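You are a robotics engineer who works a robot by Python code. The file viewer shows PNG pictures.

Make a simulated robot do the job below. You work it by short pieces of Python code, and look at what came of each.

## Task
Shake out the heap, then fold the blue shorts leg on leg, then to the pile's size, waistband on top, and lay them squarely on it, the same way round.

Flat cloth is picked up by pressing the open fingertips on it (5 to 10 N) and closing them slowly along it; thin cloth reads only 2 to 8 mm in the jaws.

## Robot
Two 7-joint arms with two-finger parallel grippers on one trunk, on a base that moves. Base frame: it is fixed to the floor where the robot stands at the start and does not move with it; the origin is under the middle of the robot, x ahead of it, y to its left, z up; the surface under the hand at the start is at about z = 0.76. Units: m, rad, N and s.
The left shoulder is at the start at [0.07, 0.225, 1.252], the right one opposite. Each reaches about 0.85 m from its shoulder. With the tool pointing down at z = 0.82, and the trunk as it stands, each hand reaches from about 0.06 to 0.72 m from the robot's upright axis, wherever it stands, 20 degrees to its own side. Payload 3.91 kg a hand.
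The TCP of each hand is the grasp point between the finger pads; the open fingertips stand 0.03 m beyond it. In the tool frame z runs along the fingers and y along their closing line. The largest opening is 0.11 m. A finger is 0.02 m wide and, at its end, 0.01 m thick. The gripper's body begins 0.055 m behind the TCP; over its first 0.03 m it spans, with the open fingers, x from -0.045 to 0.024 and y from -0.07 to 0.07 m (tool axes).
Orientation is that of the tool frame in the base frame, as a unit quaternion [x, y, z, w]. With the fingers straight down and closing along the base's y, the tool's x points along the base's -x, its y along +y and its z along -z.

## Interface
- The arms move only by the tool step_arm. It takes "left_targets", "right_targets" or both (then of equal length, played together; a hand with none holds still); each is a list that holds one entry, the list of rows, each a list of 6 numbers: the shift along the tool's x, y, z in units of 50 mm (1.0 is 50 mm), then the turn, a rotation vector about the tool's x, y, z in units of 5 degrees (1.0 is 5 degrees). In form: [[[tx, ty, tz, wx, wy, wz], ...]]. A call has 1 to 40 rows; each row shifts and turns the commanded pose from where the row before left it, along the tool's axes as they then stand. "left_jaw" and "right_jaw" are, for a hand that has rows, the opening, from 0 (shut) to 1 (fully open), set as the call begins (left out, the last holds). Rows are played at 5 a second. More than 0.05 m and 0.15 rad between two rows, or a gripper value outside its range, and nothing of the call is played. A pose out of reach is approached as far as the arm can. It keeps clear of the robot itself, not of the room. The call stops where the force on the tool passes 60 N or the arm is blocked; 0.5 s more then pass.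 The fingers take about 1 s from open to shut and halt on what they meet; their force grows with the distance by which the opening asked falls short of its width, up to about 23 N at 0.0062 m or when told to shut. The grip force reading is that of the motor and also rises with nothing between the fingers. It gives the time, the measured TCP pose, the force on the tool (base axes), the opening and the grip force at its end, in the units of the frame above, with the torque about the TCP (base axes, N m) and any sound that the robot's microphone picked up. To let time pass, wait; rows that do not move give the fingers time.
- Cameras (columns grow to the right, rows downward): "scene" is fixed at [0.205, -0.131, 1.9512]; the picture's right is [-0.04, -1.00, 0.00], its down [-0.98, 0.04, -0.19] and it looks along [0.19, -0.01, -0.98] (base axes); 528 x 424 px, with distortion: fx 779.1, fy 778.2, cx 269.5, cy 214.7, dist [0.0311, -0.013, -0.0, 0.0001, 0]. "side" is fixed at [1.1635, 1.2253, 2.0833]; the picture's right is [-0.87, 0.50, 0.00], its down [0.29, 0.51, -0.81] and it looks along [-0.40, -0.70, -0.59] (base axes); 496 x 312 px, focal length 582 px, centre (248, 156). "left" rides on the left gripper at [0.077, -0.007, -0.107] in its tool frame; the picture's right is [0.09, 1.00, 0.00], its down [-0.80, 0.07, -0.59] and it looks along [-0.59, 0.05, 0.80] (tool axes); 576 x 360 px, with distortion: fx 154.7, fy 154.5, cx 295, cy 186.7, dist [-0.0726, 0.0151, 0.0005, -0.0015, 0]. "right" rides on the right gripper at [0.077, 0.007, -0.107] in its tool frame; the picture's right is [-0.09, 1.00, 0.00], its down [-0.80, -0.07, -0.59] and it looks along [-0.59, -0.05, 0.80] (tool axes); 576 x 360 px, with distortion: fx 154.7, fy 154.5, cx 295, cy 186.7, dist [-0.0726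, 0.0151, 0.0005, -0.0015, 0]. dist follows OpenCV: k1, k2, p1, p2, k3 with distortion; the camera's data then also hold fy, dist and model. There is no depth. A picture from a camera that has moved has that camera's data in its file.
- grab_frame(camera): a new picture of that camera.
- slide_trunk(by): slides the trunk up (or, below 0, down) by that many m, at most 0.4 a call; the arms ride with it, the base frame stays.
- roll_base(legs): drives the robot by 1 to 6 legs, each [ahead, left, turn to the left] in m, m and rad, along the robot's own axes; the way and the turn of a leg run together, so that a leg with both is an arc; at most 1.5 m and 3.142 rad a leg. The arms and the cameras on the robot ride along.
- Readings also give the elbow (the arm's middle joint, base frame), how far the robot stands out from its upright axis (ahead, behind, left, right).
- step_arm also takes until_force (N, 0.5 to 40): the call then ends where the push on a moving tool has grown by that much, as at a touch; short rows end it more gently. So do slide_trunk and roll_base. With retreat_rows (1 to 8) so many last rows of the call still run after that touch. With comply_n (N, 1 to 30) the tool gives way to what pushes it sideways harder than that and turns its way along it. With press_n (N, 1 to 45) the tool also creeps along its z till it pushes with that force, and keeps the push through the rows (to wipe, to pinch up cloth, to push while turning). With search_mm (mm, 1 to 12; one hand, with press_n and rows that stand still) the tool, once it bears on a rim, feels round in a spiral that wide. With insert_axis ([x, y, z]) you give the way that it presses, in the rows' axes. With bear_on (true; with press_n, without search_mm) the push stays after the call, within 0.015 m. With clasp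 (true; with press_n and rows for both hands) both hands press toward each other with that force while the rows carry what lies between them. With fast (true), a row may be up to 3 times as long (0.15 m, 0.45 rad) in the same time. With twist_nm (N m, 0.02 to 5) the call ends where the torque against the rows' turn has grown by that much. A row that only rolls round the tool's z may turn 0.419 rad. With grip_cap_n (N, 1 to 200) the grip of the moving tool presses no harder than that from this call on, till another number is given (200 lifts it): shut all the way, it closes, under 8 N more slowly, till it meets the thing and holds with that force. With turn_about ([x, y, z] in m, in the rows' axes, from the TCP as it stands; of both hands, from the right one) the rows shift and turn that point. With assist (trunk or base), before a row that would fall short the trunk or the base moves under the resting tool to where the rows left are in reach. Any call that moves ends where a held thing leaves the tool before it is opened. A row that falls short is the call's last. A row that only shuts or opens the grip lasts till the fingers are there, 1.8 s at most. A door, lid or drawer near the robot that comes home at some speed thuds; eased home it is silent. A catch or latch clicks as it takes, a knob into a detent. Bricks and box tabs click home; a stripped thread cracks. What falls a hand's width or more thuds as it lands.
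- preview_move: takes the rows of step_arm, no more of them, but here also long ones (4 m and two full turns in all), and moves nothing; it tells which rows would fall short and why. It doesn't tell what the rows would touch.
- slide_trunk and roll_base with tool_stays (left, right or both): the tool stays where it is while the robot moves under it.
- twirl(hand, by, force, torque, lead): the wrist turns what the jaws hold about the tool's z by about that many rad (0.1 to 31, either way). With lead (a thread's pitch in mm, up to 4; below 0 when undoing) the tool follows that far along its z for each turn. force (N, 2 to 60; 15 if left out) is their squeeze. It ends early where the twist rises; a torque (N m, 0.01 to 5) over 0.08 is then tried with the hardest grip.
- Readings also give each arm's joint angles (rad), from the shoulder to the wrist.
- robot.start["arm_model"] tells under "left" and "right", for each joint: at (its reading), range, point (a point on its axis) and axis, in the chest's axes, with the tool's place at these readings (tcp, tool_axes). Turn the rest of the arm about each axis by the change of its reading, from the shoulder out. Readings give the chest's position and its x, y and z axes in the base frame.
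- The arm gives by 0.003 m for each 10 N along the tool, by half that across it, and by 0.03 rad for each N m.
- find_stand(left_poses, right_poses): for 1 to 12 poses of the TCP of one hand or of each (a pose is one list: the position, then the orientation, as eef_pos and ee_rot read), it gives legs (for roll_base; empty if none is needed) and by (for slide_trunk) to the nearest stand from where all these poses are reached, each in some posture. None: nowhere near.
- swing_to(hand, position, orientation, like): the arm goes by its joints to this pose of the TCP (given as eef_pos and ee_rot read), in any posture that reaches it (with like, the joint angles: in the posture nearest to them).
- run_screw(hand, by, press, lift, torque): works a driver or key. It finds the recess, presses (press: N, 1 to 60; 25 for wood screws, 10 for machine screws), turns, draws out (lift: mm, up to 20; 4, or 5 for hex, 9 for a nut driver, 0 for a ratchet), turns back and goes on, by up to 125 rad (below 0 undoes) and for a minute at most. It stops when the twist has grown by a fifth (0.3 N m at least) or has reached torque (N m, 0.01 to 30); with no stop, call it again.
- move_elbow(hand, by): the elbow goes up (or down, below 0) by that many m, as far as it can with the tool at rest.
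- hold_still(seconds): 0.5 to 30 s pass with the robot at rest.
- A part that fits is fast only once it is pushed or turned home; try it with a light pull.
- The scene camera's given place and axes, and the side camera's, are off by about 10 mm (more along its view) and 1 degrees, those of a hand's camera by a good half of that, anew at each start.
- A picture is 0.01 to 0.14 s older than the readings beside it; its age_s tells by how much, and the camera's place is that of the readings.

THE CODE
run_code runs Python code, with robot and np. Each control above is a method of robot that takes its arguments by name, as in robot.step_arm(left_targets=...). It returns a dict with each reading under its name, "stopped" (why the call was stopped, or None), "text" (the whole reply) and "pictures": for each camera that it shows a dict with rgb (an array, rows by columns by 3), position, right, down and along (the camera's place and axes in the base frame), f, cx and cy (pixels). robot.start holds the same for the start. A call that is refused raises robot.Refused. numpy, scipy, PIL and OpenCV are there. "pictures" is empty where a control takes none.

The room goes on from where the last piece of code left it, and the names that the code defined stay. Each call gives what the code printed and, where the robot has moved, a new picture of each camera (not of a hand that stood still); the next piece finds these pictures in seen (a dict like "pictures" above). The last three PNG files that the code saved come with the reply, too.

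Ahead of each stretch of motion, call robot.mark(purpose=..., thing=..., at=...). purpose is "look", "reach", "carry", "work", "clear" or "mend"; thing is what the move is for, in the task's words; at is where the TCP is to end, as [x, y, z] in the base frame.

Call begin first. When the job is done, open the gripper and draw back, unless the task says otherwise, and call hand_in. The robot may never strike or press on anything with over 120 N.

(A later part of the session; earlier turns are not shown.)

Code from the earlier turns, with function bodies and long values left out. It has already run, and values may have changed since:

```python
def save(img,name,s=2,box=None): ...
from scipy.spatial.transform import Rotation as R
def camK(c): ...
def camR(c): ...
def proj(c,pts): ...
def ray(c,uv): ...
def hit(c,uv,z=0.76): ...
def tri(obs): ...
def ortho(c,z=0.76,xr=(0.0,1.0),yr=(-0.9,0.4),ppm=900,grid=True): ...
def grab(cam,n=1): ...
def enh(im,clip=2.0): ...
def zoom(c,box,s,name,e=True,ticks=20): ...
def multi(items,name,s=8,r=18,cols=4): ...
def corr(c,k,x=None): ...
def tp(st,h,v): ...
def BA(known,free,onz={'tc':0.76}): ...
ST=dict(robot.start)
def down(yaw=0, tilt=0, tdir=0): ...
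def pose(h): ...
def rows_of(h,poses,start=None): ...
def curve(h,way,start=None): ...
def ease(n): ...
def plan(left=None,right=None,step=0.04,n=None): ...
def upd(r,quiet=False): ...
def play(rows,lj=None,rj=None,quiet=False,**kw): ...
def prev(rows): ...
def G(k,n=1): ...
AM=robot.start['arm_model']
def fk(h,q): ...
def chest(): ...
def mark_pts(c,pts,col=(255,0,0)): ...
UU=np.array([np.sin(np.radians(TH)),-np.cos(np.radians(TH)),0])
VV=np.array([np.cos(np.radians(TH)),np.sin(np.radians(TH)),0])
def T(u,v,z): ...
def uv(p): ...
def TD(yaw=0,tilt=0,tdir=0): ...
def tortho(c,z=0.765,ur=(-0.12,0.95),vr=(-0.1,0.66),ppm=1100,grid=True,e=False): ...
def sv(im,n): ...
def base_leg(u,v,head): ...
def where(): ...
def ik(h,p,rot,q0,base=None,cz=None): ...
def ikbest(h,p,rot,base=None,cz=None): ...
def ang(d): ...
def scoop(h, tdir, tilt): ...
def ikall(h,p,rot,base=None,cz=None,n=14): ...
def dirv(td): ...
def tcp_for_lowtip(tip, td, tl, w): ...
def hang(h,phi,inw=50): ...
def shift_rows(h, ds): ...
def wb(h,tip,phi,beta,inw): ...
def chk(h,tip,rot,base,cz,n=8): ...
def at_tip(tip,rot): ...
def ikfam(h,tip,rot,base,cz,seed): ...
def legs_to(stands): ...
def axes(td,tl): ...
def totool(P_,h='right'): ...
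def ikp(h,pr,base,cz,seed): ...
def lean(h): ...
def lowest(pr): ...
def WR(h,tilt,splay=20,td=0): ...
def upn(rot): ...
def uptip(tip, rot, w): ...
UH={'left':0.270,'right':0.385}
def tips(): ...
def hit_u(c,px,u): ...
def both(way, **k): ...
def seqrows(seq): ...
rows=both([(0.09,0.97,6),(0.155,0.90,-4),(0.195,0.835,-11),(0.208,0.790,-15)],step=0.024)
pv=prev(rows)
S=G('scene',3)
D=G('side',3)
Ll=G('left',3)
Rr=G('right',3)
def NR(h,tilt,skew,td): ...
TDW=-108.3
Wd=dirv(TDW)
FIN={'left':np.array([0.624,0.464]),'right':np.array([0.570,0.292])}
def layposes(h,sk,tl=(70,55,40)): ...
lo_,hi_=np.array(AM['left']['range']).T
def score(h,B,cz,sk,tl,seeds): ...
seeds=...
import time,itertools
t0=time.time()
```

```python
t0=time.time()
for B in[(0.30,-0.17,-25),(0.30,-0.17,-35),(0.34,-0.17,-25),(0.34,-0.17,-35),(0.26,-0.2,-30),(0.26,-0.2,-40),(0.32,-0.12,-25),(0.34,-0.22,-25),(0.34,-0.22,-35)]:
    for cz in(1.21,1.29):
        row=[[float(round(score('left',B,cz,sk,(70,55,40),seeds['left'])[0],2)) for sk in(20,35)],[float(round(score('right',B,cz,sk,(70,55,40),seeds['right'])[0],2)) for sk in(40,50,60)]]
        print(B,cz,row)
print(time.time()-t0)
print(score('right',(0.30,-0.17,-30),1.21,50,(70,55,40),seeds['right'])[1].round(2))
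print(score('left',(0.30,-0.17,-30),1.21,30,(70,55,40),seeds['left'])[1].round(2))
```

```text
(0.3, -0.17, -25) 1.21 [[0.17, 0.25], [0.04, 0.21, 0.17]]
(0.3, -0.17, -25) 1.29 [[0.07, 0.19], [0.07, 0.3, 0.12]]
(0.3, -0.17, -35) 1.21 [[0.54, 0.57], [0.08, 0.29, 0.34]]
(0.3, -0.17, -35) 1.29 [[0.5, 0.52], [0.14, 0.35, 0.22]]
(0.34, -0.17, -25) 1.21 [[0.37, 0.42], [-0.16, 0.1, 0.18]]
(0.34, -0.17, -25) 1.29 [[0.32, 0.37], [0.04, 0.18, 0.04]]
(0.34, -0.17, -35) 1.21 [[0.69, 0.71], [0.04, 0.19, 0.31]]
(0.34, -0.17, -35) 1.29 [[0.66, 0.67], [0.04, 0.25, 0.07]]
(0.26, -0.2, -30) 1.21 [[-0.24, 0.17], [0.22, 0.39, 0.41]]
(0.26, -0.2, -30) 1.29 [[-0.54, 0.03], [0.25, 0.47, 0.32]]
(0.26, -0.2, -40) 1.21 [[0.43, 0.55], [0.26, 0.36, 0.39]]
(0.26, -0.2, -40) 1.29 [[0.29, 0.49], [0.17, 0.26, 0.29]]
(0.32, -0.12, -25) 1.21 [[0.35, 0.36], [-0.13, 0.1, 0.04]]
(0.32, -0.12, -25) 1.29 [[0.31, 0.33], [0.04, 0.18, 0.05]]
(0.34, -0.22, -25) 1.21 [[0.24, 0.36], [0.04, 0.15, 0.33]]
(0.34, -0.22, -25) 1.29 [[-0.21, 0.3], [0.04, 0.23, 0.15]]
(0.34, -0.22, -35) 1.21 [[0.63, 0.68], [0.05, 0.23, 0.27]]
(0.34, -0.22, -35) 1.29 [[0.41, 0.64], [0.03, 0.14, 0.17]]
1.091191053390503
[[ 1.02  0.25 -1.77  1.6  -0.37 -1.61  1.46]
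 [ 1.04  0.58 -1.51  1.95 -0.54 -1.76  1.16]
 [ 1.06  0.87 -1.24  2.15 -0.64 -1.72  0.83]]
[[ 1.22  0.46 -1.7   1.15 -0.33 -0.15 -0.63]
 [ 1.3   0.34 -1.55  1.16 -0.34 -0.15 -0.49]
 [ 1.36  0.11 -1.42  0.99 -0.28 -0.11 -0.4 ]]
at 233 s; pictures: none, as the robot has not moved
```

```python
t0=time.time();res=[]
def layposes(h,sk,tl=(70,55,40)):
    out=[]
    d0=0.245-0.035*np.sin(np.radians(tl[0]))
    for (d,z),t in zip([(d0,1.06),(d0/2,0.94),(0.0,0.815)],tl):
        p=FIN[h]+d*Wd;out.append(at_tip((p[0],p[1],z),NR(h,t,sk,TDW)))
    return out
for tl in[(60,45,30),(45,35,25),(50,35,20)]:
  out=[]
  for bu,bv,hd,cz in itertools.product((0.30,0.36,0.42,0.48),(-0.19,),(-20,-30,-40),(1.21,1.30)):
    B=(bu,bv,hd)
    l=[float(round(score('left',B,cz,sk,tl,seeds['left'][:1])[0],2)) for sk in(20,35)]
    if max(l)<0.15: continue
    r=[float(round(score('right',B,cz,sk,tl,seeds['right'])[0],2)) for sk in(25,35,45)]
    out.append((min(max(l),r[1]),B,cz,l,r))
  out.sort(reverse=True);print(tl)
  for o in out[:5]:print('  ',o)
print(time.time()-t0)
```

```text
(60, 45, 30)
   (0.16, (0.3, -0.19, -40), 1.21, [0.16, 0.09], [-0.03, 0.16, 0.29])
   (0.09, (0.3, -0.19, -30), 1.21, [0.2, 0.14], [0.04, 0.09, 0.19])
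   (-0.3, (0.36, -0.19, -30), 1.21, [0.15, 0.08], [-0.36, -0.3, 0.04])
   (-0.52, (0.36, -0.19, -20), 1.21, [0.17, 0.12], [-0.15, -0.52, 0.04])
(45, 35, 25)
   (0.18, (0.3, -0.19, -40), 1.21, [0.18, 0.12], [0.04, 0.21, 0.35])
   (-0.02, (0.36, -0.19, -30), 1.21, [0.17, 0.1], [-0.02, -0.02, 0.12])
   (-0.74, (0.42, -0.19, -20), 1.21, [0.15, 0.08], [-0.44, -0.74, -0.08])
(50, 35, 20)
   (0.2, (0.3, -0.19, -40), 1.21, [0.2, 0.15], [0.04, 0.2, 0.37])
   (0.13, (0.3, -0.19, -30), 1.21, [0.09, 0.18], [0.04, 0.13, 0.29])
   (0.07, (0.36, -0.19, -40), 1.21, [0.15, 0.08], [-0.44, 0.07, 0.17])
   (-0.11, (0.36, -0.19, -30), 1.21, [0.19, 0.13], [0.04, -0.11, 0.08])
   (-0.86, (0.42, -0.19, -20), 1.21, [0.17, 0.1], [-0.41, -0.86, -0.21])
2.6813204288482666
at 233 s; pictures: none, as the robot has not moved
```

```python
def rotU(a): return R.from_rotvec(UU*np.radians(a))      # + raises the fingers (more tilt forward)
def rotZ(a): return R.from_euler('z',a,degrees=True)
RP={'left':NR('left',52,14,8),'right':NR('right',50,28,17)}
UN={'left':0.266,'right':0.440}
def NP(h,dt=0,yaw=0): return rotZ(yaw)*rotU(dt)*RP[h]
def parts(pr):
    p,rt=pr
    body=[[x,y,z] for x in(-0.045,0.026) for y in(-0.072,0,0.072) for z in(-0.055,-0.085)]
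    cam=[[x,y,z] for x in(0.06,0.1) for y in(-0.025,0.025) for z in(-0.085,-0.125)]
    return np.array([uv(a) for a in p+rt.apply(body)]),np.array([uv(a) for a in p+rt.apply(cam)])
def clr(P): return np.hypot(np.maximum(0,-0.003-P[:,1]),np.maximum(0,P[:,2]-0.76)).min().round(3)
for h in UN:
    z=RP[h].apply([0,0,1]);n=upn(RP[h]);print(h,'z',np.round([z@UU,z@VV,z[2]],2),'n',np.round([n@UU,n@VV,n[2]],2))
    for nm,pr in[('press',uptip((UN[h],0.03,0.773),NP(h,-6),0.09)),('close',at_tip((UN[h],-0.012,0.767),NP(h,4)))]:
        b,c=parts(pr);print('  ',nm,'body',clr(b),'cam',clr(c))
for B0 in[(0.40,-0.48,8),(0.38,-0.50,0),(0.44,-0.47,15)]:
  for h in UN:
    q=ST[h+'_joint angles']
    for nm,pr in[('up',at_tip((UN[h],0.1,0.88),NP(h,-30))),('press',uptip((UN[h],0.03,0.773),NP(h,-6),0.09)),('close',at_tip((UN[h],-0.012,0.767),NP(h,4))),('lift',at_tip((UN[h],0.1,1.07),NP(h,8)))]:
        q,s=ikp(h,pr,B0,1.21,q);print(B0,h,nm,s)
def layposes(h,sk,tl):
    out=[];d0=0.215
    for (d,z),t in zip([(d0,1.06),(d0/2,0.94),(0.0,0.815)],tl):
        p=FIN[h]+d*Wd;out.append(at_tip((p[0],p[1],z),NP(h,t,TDW)))
    return out
for B in[(0.285,-0.2,-38),(0.285,-0.2,-33),(0.30,-0.2,-38),(0.27,-0.22,-38)]:
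  for tl in[(8,-5,-15),(0,-10,-20)]:
    print(B,tl,[round(float(score(h,B,1.21,0,tl,seeds[h])[0]),2) for h in UN])
```

```text
left z [-0.35  0.72 -0.6 ] n [-0.09  0.61  0.79]
   press body 0.05 cam 0.114
   close body 0.076 cam 0.142
right z [-0.65  0.51 -0.57] n [-0.19  0.61  0.77]
   press body 0.033 cam 0.01
   close body 0.06 cam 0.032
(0.4, -0.48, 8) left up e0.000 [1.76, -0.04, -2.11, 1.25, -1.3, -0.11, 1.32] el [0.15, -0.14, 1.26]
(0.4, -0.48, 8) left press e0.000 [1.43, -0.13, -2.37, 1.52, -1.28, -0.82, 2.01] el [0.18, -0.14, 1.16]
(0.4, -0.48, 8) left close e0.002 [1.48, -0.3, -2.52, 1.6, -1.43, -0.84, 2.42] el [0.23, -0.15, 1.17]
(0.4, -0.48, 8) left lift e0.000 [2.24, -0.0, -2.16, 1.83, -1.34, -0.43, 1.95] el [0.15, -0.2, 1.39]
(0.4, -0.48, 8) right up e0.000 [1.55, 0.92, -1.91, 1.64, -0.56, 0.28, 0.62] el [0.81, -0.15, 1.2]
(0.4, -0.48, 8) right press e0.000 [1.12, 1.01, -2.12, 1.84, 0.22, -0.17, 0.05] el [0.83, -0.19, 1.13]
(0.4, -0.48, 8) right close e0.000 [1.07, 1.03, -2.15, 1.93, 0.42, -0.26, -0.17] el [0.84, -0.2, 1.12]
(0.4, -0.48, 8) right lift e0.000 [1.77, 1.25, -1.78, 2.14, -0.47, -0.15, 0.38] el [0.87, -0.23, 1.23]
(0.38, -0.5, 0) left up e0.000 [1.76, 0.08, -2.13, 1.29, -1.32, -0.11, 1.36] el [0.15, -0.13, 1.26]
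(0.38, -0.5, 0) left press e0.000 [1.43, -0.05, -2.36, 1.53, -1.33, -0.8, 2.08] el [0.18, -0.13, 1.15]
(0.38, -0.5, 0) left close e0.007 [1.49, -0.22, -2.53, 1.61, -1.43, -0.79, 2.46] el [0.23, -0.14, 1.17]
(0.38, -0.5, 0) left lift e0.000 [2.27, 0.06, -2.24, 1.85, -1.36, -0.39, 2.01] el [0.15, -0.19, 1.39]
(0.38, -0.5, 0) right up e0.000 [1.55, 0.68, -1.91, 1.41, -0.57, 0.41, 0.58] el [0.78, -0.18, 1.2]
(0.38, -0.5, 0) right press e0.000 [1.16, 0.86, -2.07, 1.7, 0.1, -0.07, 0.08] el [0.82, -0.24, 1.12]
(0.38, -0.5, 0) right close e0.000 [1.12, 0.9, -2.1, 1.81, 0.28, -0.17, -0.11] el [0.83, -0.25, 1.12]
(0.38, -0.5, 0) right lift e0.000 [1.76, 1.02, -1.79, 1.96, -0.43, -0.05, 0.36] el [0.85, -0.26, 1.24]
(0.44, -0.47, 15) left up e0.000 [1.76, -0.09, -2.12, 1.23, -1.25, -0.1, 1.23] el [0.17, -0.16, 1.26]
(0.44, -0.47, 15) left press e0.000 [1.45, -0.12, -2.38, 1.55, -1.16, -0.87, 1.85] el [0.18, -0.16, 1.16]
(0.44, -0.47, 15) left close e0.000 [1.4, -0.12, -2.37, 1.61, -1.4, -1.09, 2.14] el [0.18, -0.17, 1.15]
(0.44, -0.47, 15) left lift e0.000 [2.09, 0.09, -1.99, 1.81, -1.39, -0.6, 1.76] el [0.12, -0.21, 1.35]
(0.44, -0.47, 15) right up e0.000 [1.55, 1.06, -1.91, 1.78, -0.54, 0.18, 0.68] el [0.84, -0.12, 1.2]
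(0.44, -0.47, 15) right press e0.000 [1.08, 1.05, -2.15, 1.91, 0.33, -0.29, 0.04] el [0.84, -0.14, 1.13]
(0.44, -0.47, 15) right close e0.000 [1.02, 1.05, -2.19, 1.98, 0.56, -0.37, -0.2] el [0.85, -0.15, 1.12]
(0.44, -0.47, 15) right lift e0.000 [1.77, 1.35, -1.77, 2.26, -0.52, -0.27, 0.45] el [0.89, -0.19, 1.22]
(0.285, -0.2, -38) (8, -5, -15) [0.41, 0.32]
(0.285, -0.2, -38) (0, -10, -20) [0.23, 0.33]
(0.285, -0.2, -33) (8, -5, -15) [0.23, 0.29]
(0.285, -0.2, -33) (0, -10, -20) [0.13, 0.3]
(0.3, -0.2, -38) (8, -5, -15) [0.52, 0.28]
(0.3, -0.2, -38) (0, -10, -20) [0.38, 0.3]
(0.27, -0.22, -38) (8, -5, -15) [0.22, 0.37]
(0.27, -0.22, -38) (0, -10, -20) [0.07, 0.38]
at 233 s; pictures: none, as the robot has not moved
```

```python
for skl in(0,8):
  RP['left']=NR('left',50,skl,0)
  for B in[(0.30,-0.2,-38),(0.30,-0.2,-43),(0.29,-0.19,-41)]:
    for tl in[(8,-3,-12),(14,2,-10)]:
      print(skl,B,tl,[round(float(score(h,B,1.21,0,tl,seeds[h])[0]),2) for h in UN])
  for B0 in[(0.40,-0.48,10),(0.42,-0.47,18)]:
    h='left';q=ST[h+'_joint angles']
    for nm,pr in[('up',at_tip((UN[h],0.1,0.88),NP(h,-30))),('press',uptip((UN[h],0.03,0.773),NP(h,-6),0.09)),('close',at_tip((UN[h],-0.012,0.767),NP(h,4))),('lift',at_tip((UN[h],0.1,1.07),NP(h,8)))]:
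        q,s=ikp(h,pr,B0,1.21,q);print('   ',B0,h,nm,s)
```

```text
0 (0.3, -0.2, -38) (8, -3, -12) [-0.28, 0.28]
0 (0.3, -0.2, -38) (14, 2, -10) [-0.22, 0.26]
0 (0.3, -0.2, -43) (8, -3, -12) [0.18, 0.25]
0 (0.3, -0.2, -43) (14, 2, -10) [0.19, 0.23]
0 (0.29, -0.19, -41) (8, -3, -12) [0.05, 0.32]
0 (0.29, -0.19, -41) (14, 2, -10) [0.15, 0.3]
    (0.4, -0.48, 10) left up e0.000 [1.75, 0.25, -2.02, 1.44, -1.02, -0.07, 1.04] el [0.06, -0.17, 1.26]
    (0.4, -0.48, 10) left press e0.000 [1.5, 0.29, -2.4, 1.81, -0.38, -0.95, 1.04] el [0.04, -0.18, 1.18]
    (0.4, -0.48, 10) left close e0.000 [1.52, 0.27, -2.53, 1.9, -0.08, -1.18, 0.9] el [0.05, -0.17, 1.18]
    (0.4, -0.48, 10) left lift e0.000 [1.77, 0.56, -1.65, 1.99, -1.15, -0.78, 1.12] el [-0.02, -0.22, 1.26]
    (0.42, -0.47, 18) left up e0.000 [1.75, 0.1, -2.02, 1.35, -0.99, -0.02, 0.97] el [0.08, -0.19, 1.26]
    (0.42, -0.47, 18) left press e0.000 [1.5, 0.21, -2.4, 1.76, -0.31, -0.89, 0.94] el [0.04, -0.21, 1.18]
    (0.42, -0.47, 18) left close e0.000 [1.52, 0.21, -2.53, 1.86, 0.03, -1.1, 0.74] el [0.04, -0.21, 1.18]
    (0.42, -0.47, 18) left lift e0.000 [1.79, 0.46, -1.67, 1.93, -1.02, -0.73, 1.01] el [-0.01, -0.25, 1.27]
8 (0.3, -0.2, -38) (8, -3, -12) [0.18, 0.28]
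8 (0.3, -0.2, -38) (14, 2, -10) [0.18, 0.26]
8 (0.3, -0.2, -43) (8, -3, -12) [0.3, 0.25]
8 (0.3, -0.2, -43) (14, 2, -10) [0.4, 0.23]
8 (0.29, -0.19, -41) (8, -3, -12) [0.18, 0.32]
8 (0.29, -0.19, -41) (14, 2, -10) [0.31, 0.3]
    (0.4, -0.48, 10) left up e0.000 [1.77, 0.11, -2.06, 1.37, -1.12, -0.08, 1.12] el [0.1, -0.16, 1.26]
    (0.4, -0.48, 10) left press e0.000 [1.48, 0.12, -2.35, 1.72, -0.82, -0.97, 1.46] el [0.09, -0.16, 1.17]
    (0.4, -0.48, 10) left close e0.000 [1.44, 0.13, -2.34, 1.8, -0.89, -1.23, 1.55] el [0.09, -0.16, 1.16]
    (0.4, -0.48, 10) left lift e0.000 [1.86, 0.37, -1.73, 1.9, -1.37, -0.77, 1.41] el [0.03, -0.19, 1.29]
    (0.42, -0.47, 18) left up e0.000 [1.77, -0.02, -2.06, 1.28, -1.08, -0.04, 1.05] el [0.11, -0.18, 1.26]
    (0.42, -0.47, 18) left press e0.000 [1.5, 0.03, -2.38, 1.69, -0.7, -0.93, 1.32] el [0.09, -0.19, 1.18]
    (0.42, -0.47, 18) left close e0.000 [1.5, 0.03, -2.41, 1.78, -0.68, -1.17, 1.39] el [0.09, -0.19, 1.18]
    (0.42, -0.47, 18) left lift e0.000 [1.91, 0.28, -1.77, 1.86, -1.21, -0.73, 1.3] el [0.04, -0.23, 1.3]
at 233 s; pictures: none, as the robot has not moved
```

```python
RP['left']=NR('left',50,5,0)
UH={'left':0.265,'right':0.380}
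robot.mark(purpose='clear',thing='waistband of the blue shorts',at=at_tip((UH['left'],0.27,0.84),WR('left',5))[0].tolist())
rows=seqrows([(0.212,0.784,-16),(0.216,0.778,-17)])
pv=prev(rows)
if 'every row' in pv['text']:
    play(rows,quiet=True)
    rows=seqrows([(0.216,0.778,-17),(0.216,0.778,-17),(0.217,0.778,-17),(0.222,0.779,-15),(0.232,0.779,-12),(0.246,0.780,-8),(0.260,0.783,-4),(0.272,0.792,0),(0.278,0.81,4),(0.275,0.83,7),(0.268,0.842,9)])
    pv=prev(rows)
    if 'every row' in pv['text']:
        play(rows,lj=0.36,rj=0.36);tips()
S=G('scene',3);D=G('side',3);Ll=G('left',3);Rr=G('right',3)
sv(np.hstack([enh(Ll['rgb'][0:240,60:360]),enh(Rr['rgb'][0:240,230:530])]).repeat(2,0).repeat(2,1),'b.png')
sv(tortho(S,0.78,(0.12,0.62),(-0.14,0.36),1600,e=True),'c.png')
```

```text
every row is in reach
every row is in reach
t 237.9 stopped None
  left [0.5135, -0.1406, 0.8695] F [-0.5, -0.2, 0.2] w 0.0393 gf 0.1 q [1.613, 0.386, -1.981, 1.208, -0.838, 0.284, 0.892]
  right [0.4628, -0.2664, 0.8698] F [0.5, -0.7, -0.9] w 0.0392 gf 0.1 q [1.637, 0.389, -2.019, 1.243, -0.803, 0.279, 0.951]
left upper [0.2645 0.2874 0.8446] lower [0.2645 0.2486 0.8387] F uvz [ 0.4 -0.4  0.2]
right upper [0.3797 0.2859 0.8449] lower [0.3796 0.2472 0.8389] F uvz [ 0.5  0.7 -0.9]
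at 238 s; pictures: scene, right, left, side, b.png, c.png
```

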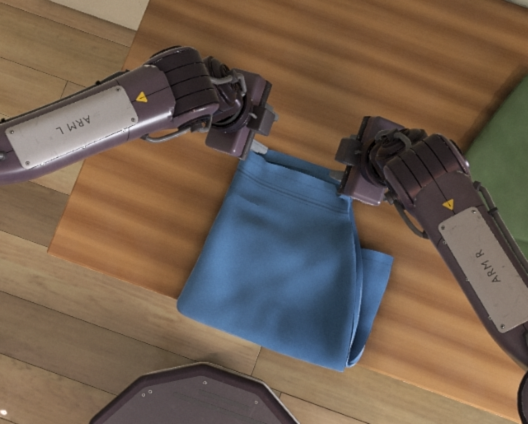

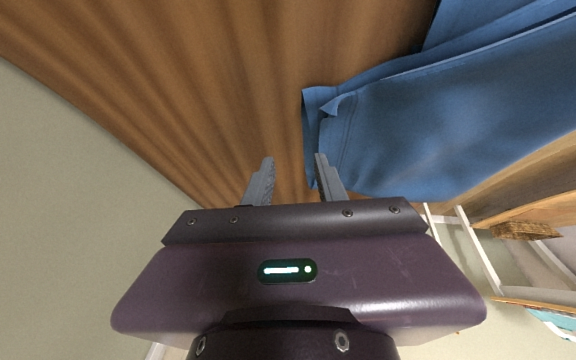

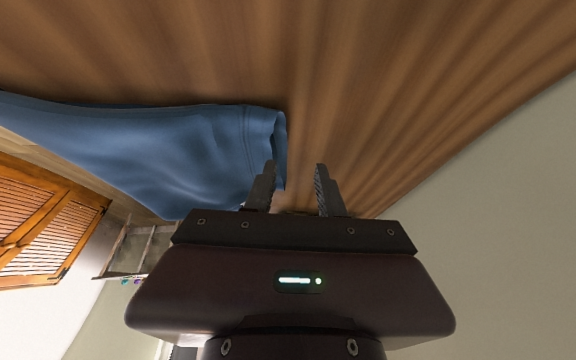

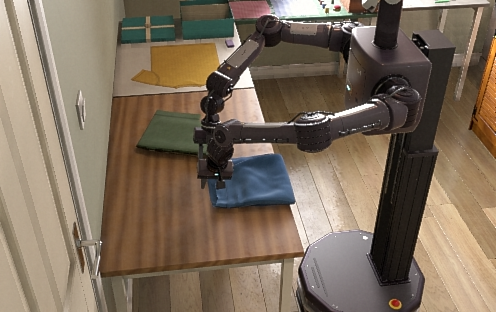

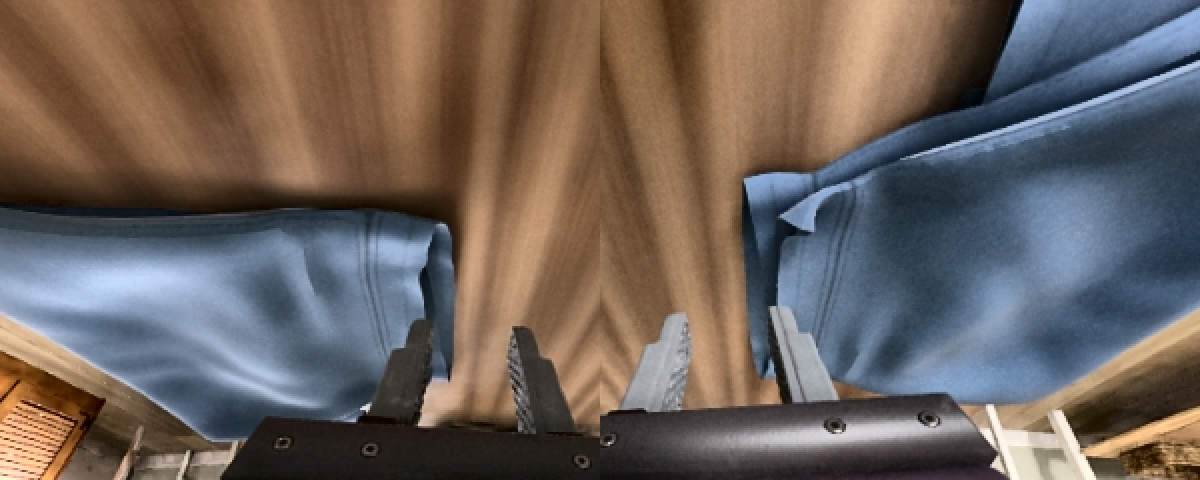

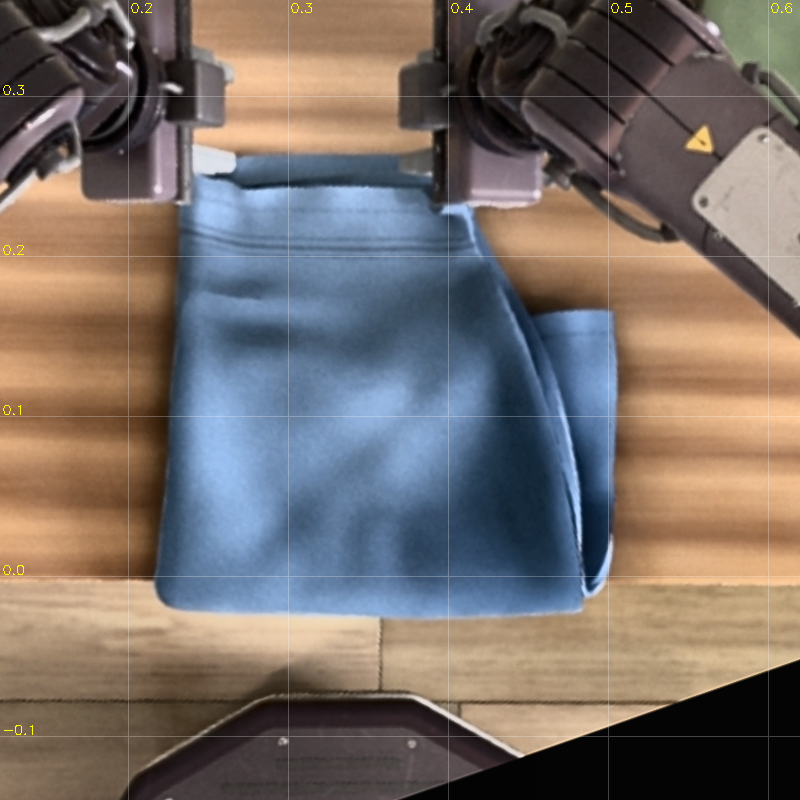

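```python
UN={'left':0.264,'right':0.436}
pre={h:uptip((UN[h],0.028,0.812),NP(h,-6),0.10) for h in UN}
robot.mark(purpose='reach',thing='fold edge of the blue shorts',at=pre['left'][0].tolist())
upd(robot.roll_base(legs=legs_to([(0.385,-0.48,7)])),True);where();tips()
via={h:uptip((UN[h],0.03,0.885),NP(h,-14),0.10) for h in UN}
via2={h:uptip((UN[h],0.022,0.85),NP(h,-8),0.10) for h in UN}
rows=plan(left=[via['left'],via2['left'],pre['left']],right=[via['right'],via2['right'],pre['right']],step=0.035)
for h in UN:
    p,rt=pose(h);o=[]
    for r in rows[h]:
        p=p+rt.apply(np.array(r[:3])*0.05);rt=rt*R.from_rotvec(np.radians(5)*np.array(r[3:]))
        lt=uv(p+rt.apply([0,0,0.03])-0.05*upn(rt));b,c=parts((p,rt));o.append((lt[1:].round(3).tolist(),float(clr(b)),float(clr(c))))
    print(h,o)
pv=prev(rows)
```

```text
base uv [ 0.386 -0.48 ] head 7.1 chest z 1.2088 L [0.242 0.128 0.87 ] R [0.377 0.142 0.87 ]
left upper [0.2496 0.1527 0.8449] lower [0.254  0.1141 0.839 ] F uvz [ 0.  -0.1  0.3]
right upper [0.3644 0.1648 0.845 ] lower [0.3687 0.1263 0.839 ] F uvz [ 2.1  1.2 -1.6]
left [([0.069, 0.835], 0.142, 0.155), ([0.041, 0.834], 0.141, 0.162), ([0.01, 0.833], 0.145, 0.169), ([-0.014, 0.832], 0.152, 0.178), ([-0.033, 0.83], 0.16, 0.189), ([-0.045, 0.828], 0.164, 0.198), ([-0.052, 0.824], 0.163, 0.202), ([-0.052, 0.784], 0.135, 0.171), ([-0.048, 0.756], 0.11, 0.149), ([-0.044, 0.743], 0.097, 0.137)]
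right [([0.08, 0.834], 0.139, 0.149), ([0.049, 0.833], 0.134, 0.145), ([0.015, 0.832], 0.128, 0.139), ([-0.011, 0.83], 0.127, 0.132), ([-0.031, 0.829], 0.128, 0.125), ([-0.044, 0.827], 0.128, 0.119), ([-0.049, 0.82], 0.123, 0.111), ([-0.049, 0.781], 0.098, 0.076), ([-0.045, 0.755], 0.079, 0.051), ([-0.041, 0.742], 0.066, 0.038)]
every row is in reach
at 240 s; pictures: scene, right, left, side
```

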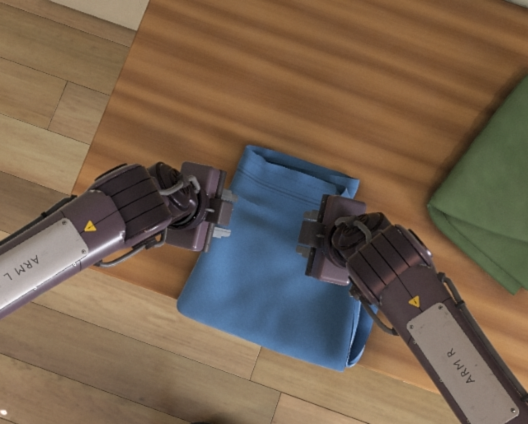

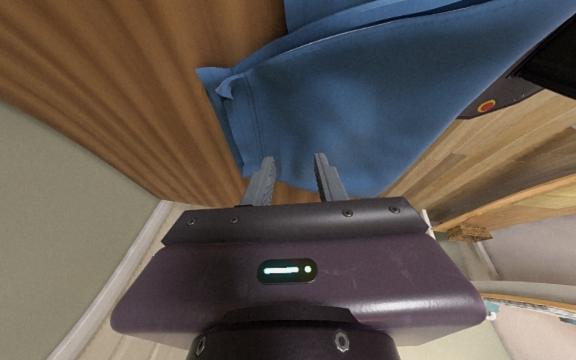

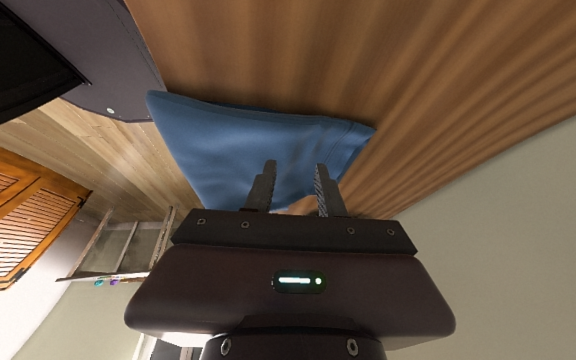

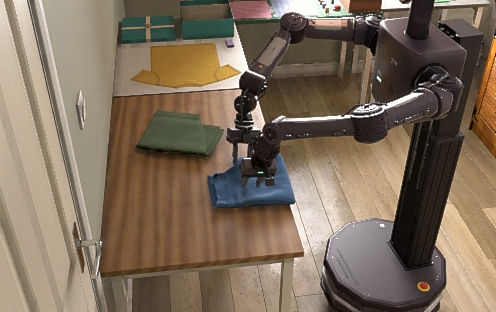

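```python
print(hit_u(D,(279,154),0.48).round(3),hit_u(D,(294,202),0.22).round(3))
play(rows,lj=0.91,rj=0.91);tips()
S=G('scene',3);D=G('side',3);Ll=G('left',4);Rr=G('right',4)
zoom(Rr,(120,30,400,230),3.6,'a.png');zoom(Ll,(200,50,480,240),3.6,'b.png')
sv(tortho(S,0.78,(0.12,0.62),(-0.14,0.36),1600,e=True),'c.png')
```

```text
[ 0.48  -0.017  0.789] [ 0.22  -0.018  0.773]
t 242.9 stopped None
  left [0.236, -0.0467, 0.7994] F [0.2, 0.3, 1.9] w 0.1005 gf 0.0 q [1.541, 0.251, -2.269, 1.892, -0.902, -1.005, 1.484]
  right [0.1726, -0.2337, 0.796] F [-2.5, -2.9, -3.2] w 0.0998 gf 0.0 q [1.211, 1.103, -2.126, 1.969, 0.145, -0.187, 0.045]
left upper [0.2647 0.028  0.8126] lower [ 0.2647 -0.0445  0.7431] F uvz [-0.4  0.1  1.9]
right upper [0.4361 0.0279 0.8123] lower [ 0.4544 -0.0412  0.7427] F uvz [ 3.6 -1.3 -3.2]
at 243 s; pictures: scene, right, left, side, a.png, b.png, c.png
```

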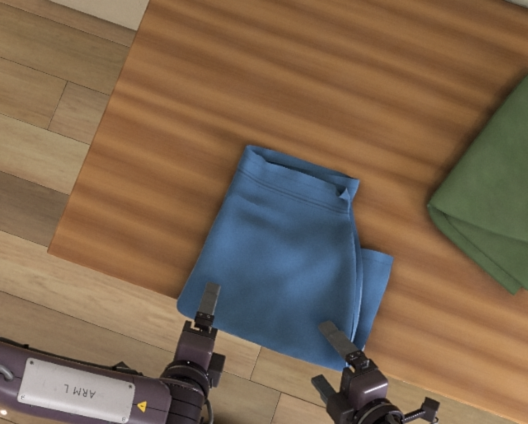

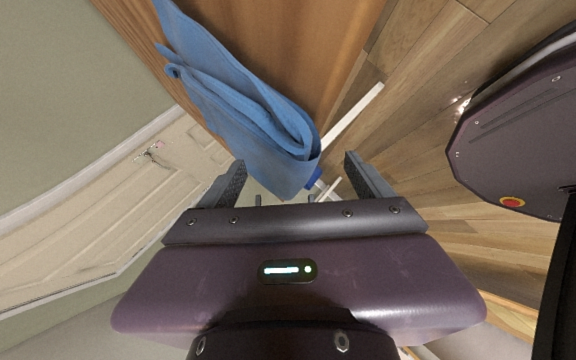

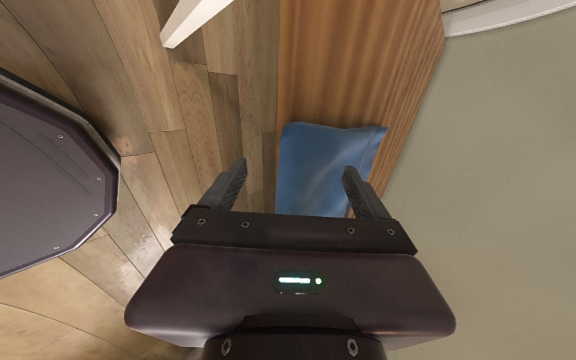

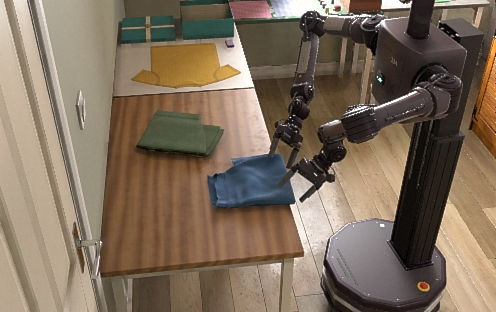

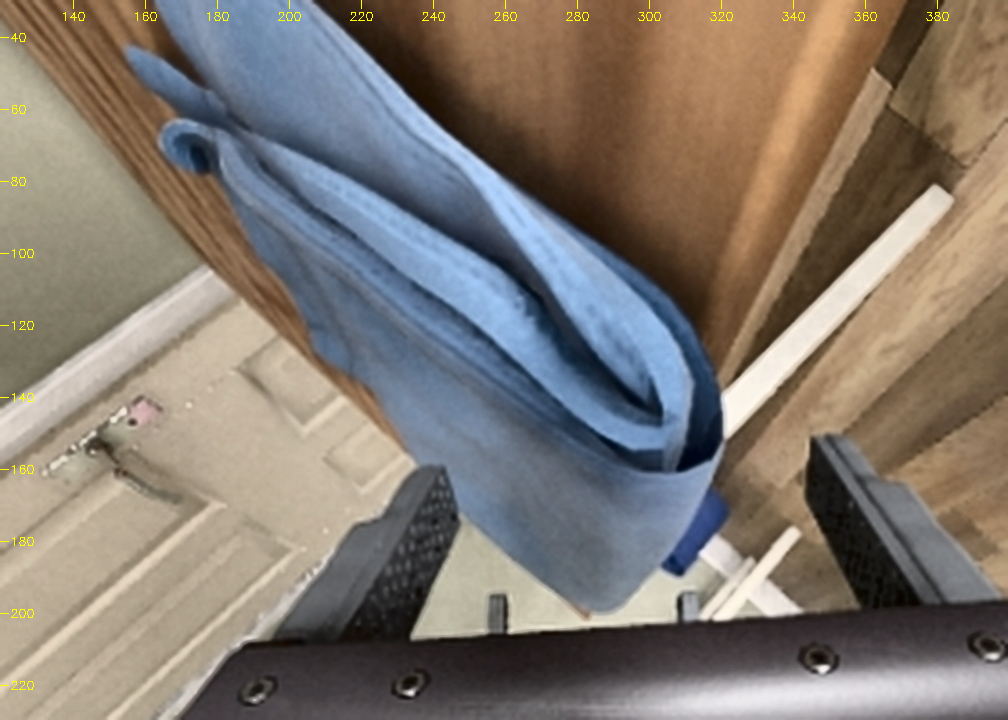

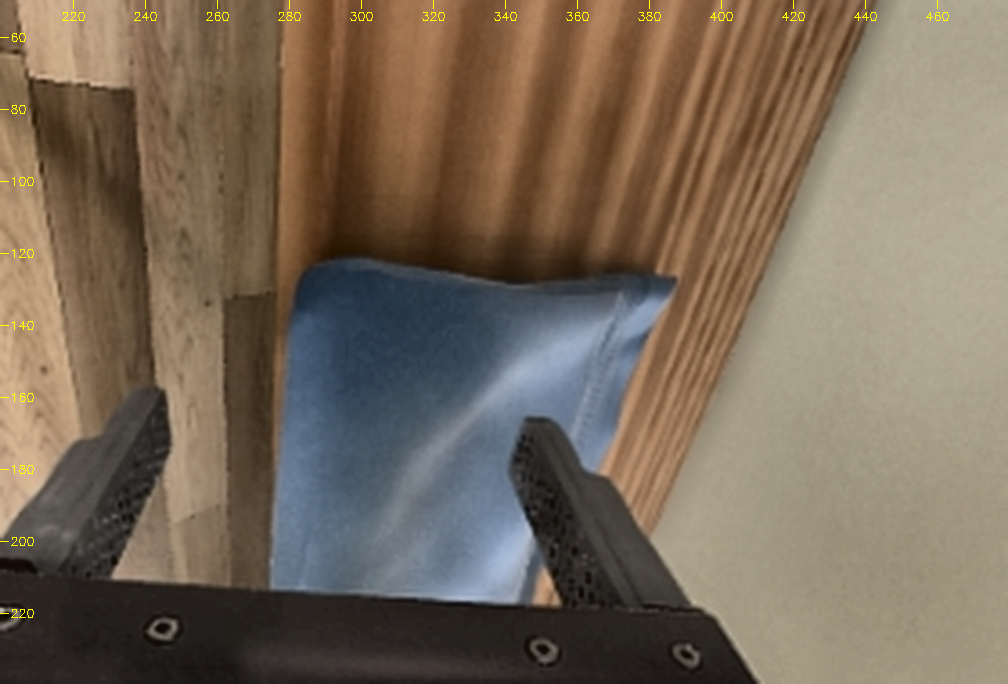

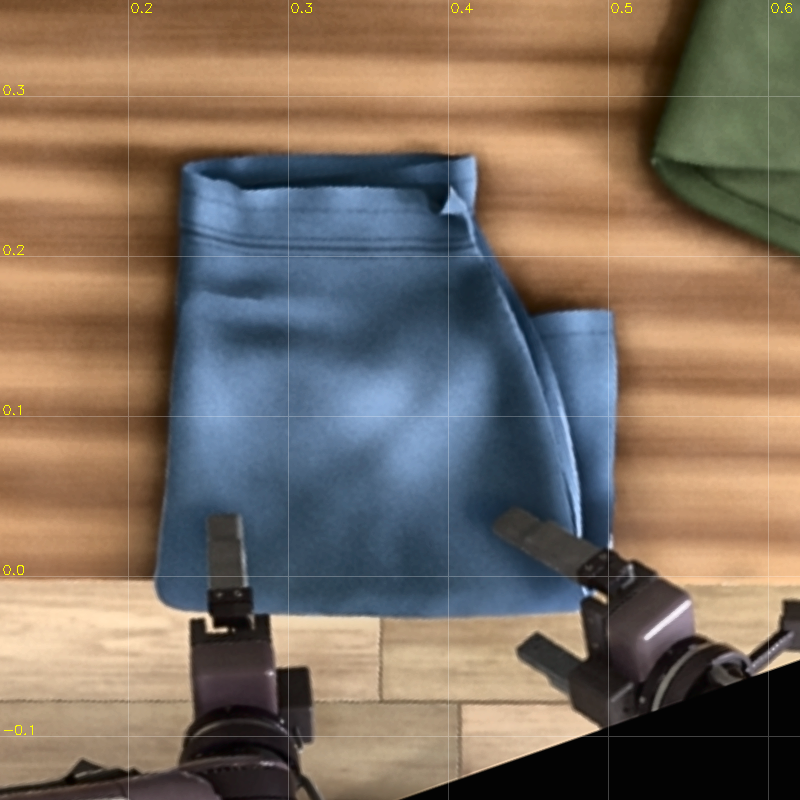

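```python
robot.mark(purpose='reach',thing='fold edge of the blue shorts',at=(pose('left')[0]+[0,0,-0.04]-0.024*VV).tolist())
rows={'left':shift_rows('left',[(0,0,-0.012),(0,0,-0.012),(0,0,-0.008),(0,0,-0.005),(0,0,-0.003)]),'right':shift_rows('right',[(0,0,-0.011),(0,0,-0.011),(0,0,-0.008),(0,0,-0.005),(0,0,-0.003)])}
play(rows,until_force=8);tips()
Rr=G('right',4);Ll=G('left',4)
zoom(Rr,(120,30,400,230),3.6,'a.png');zoom(Ll,(200,50,480,240),3.6,'b.png')
```

```text
t 245.1 stopped None
  left [0.2357, -0.0463, 0.7588] F [-2.2, 0.7, 3.0] w 0.1007 gf 0.7 q [1.436, 0.262, -2.309, 1.801, -0.7, -1.063, 1.3]
  right [0.1732, -0.2337, 0.7583] F [-1.5, -2.8, -1.7] w 0.1 gf 0.0 q [1.127, 1.025, -2.135, 1.854, 0.229, -0.157, 0.031]
left upper [0.2645 0.0275 0.7726] lower [ 0.2645 -0.0444  0.7022] F uvz [ 0.1 -2.3  3. ]
right upper [0.4358 0.0285 0.7747] lower [ 0.4543 -0.0407  0.7049] F uvz [ 3.2 -0.4 -1.7]
at 245 s; pictures: scene, right, left, side, a.png, b.png
```

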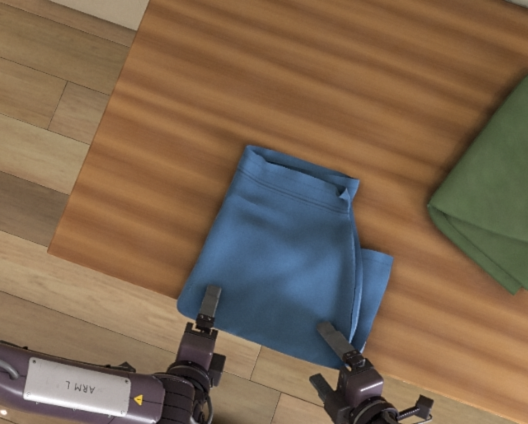

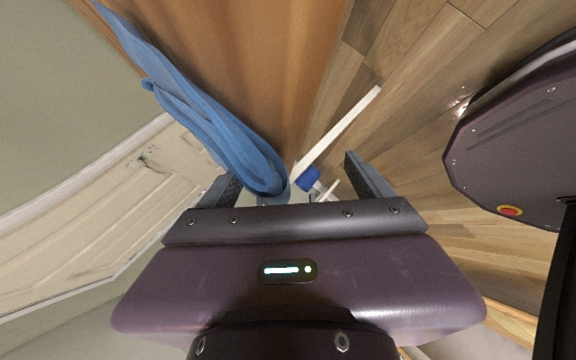

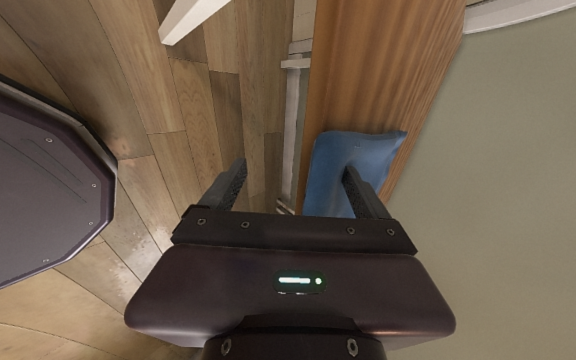

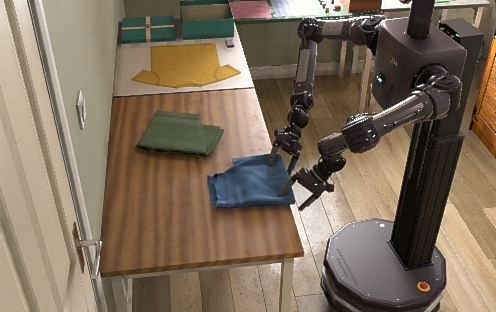

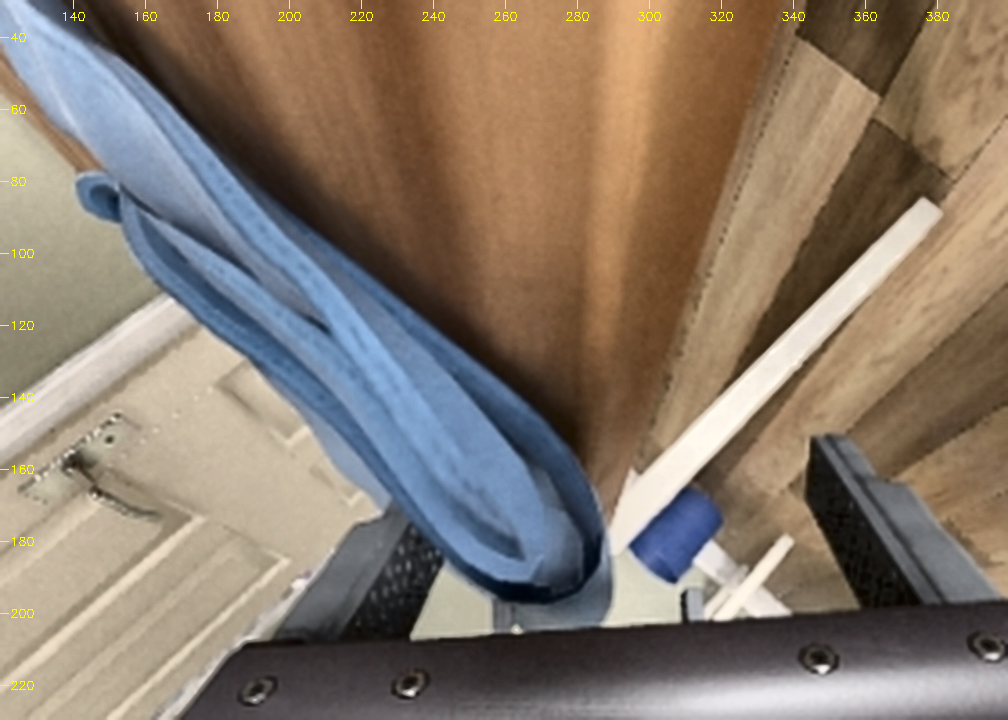

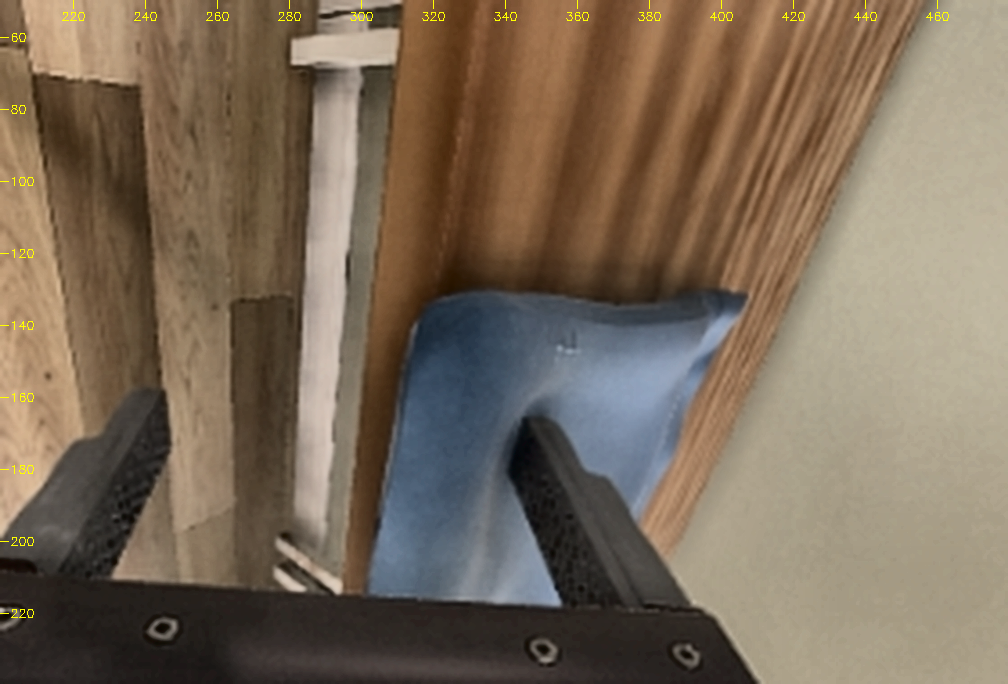

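```python
rows={'left':shift_rows('left',[(0,-0.001,-0.0018),(0,-0.006,0),(0,-0.009,0),(0,-0.008,0)]),'right':shift_rows('right',[(0,-0.001,-0.0028),(0,-0.006,0),(0,-0.009,0),(0,-0.009,0)])}
play(rows);tips()
Rr=G('right',4);Ll=G('left',4);S=G('scene',3)
zoom(Rr,(120,30,400,230),3.6,'a.png');zoom(Ll,(200,50,480,240),3.6,'b.png')
sv(tortho(S,0.78,(0.12,0.62),(-0.14,0.36),1600,e=True),'c.png')
```

```text
t 246.4 stopped None
  left [0.2139, -0.0374, 0.7572] F [-0.2, -0.6, 3.2] w 0.1007 gf 0.3 q [1.403, 0.283, -2.299, 1.854, -0.73, -1.131, 1.321]
  right [0.1493, -0.2247, 0.7552] F [0.7, -1.8, 0.1] w 0.1004 gf 1.1 q [1.087, 1.049, -2.15, 1.904, 0.278, -0.187, -0.024]
left upper [0.2641 0.004  0.771 ] lower [ 0.2641 -0.068   0.7006] F uvz [0.6 0.  3.2]
right upper [0.4361 0.0031 0.7718] lower [ 0.4545 -0.0664  0.7017] F uvz [1.4 1.3 0.1]
at 246 s; pictures: scene, right, left, side, a.png, b.png, c.png
```

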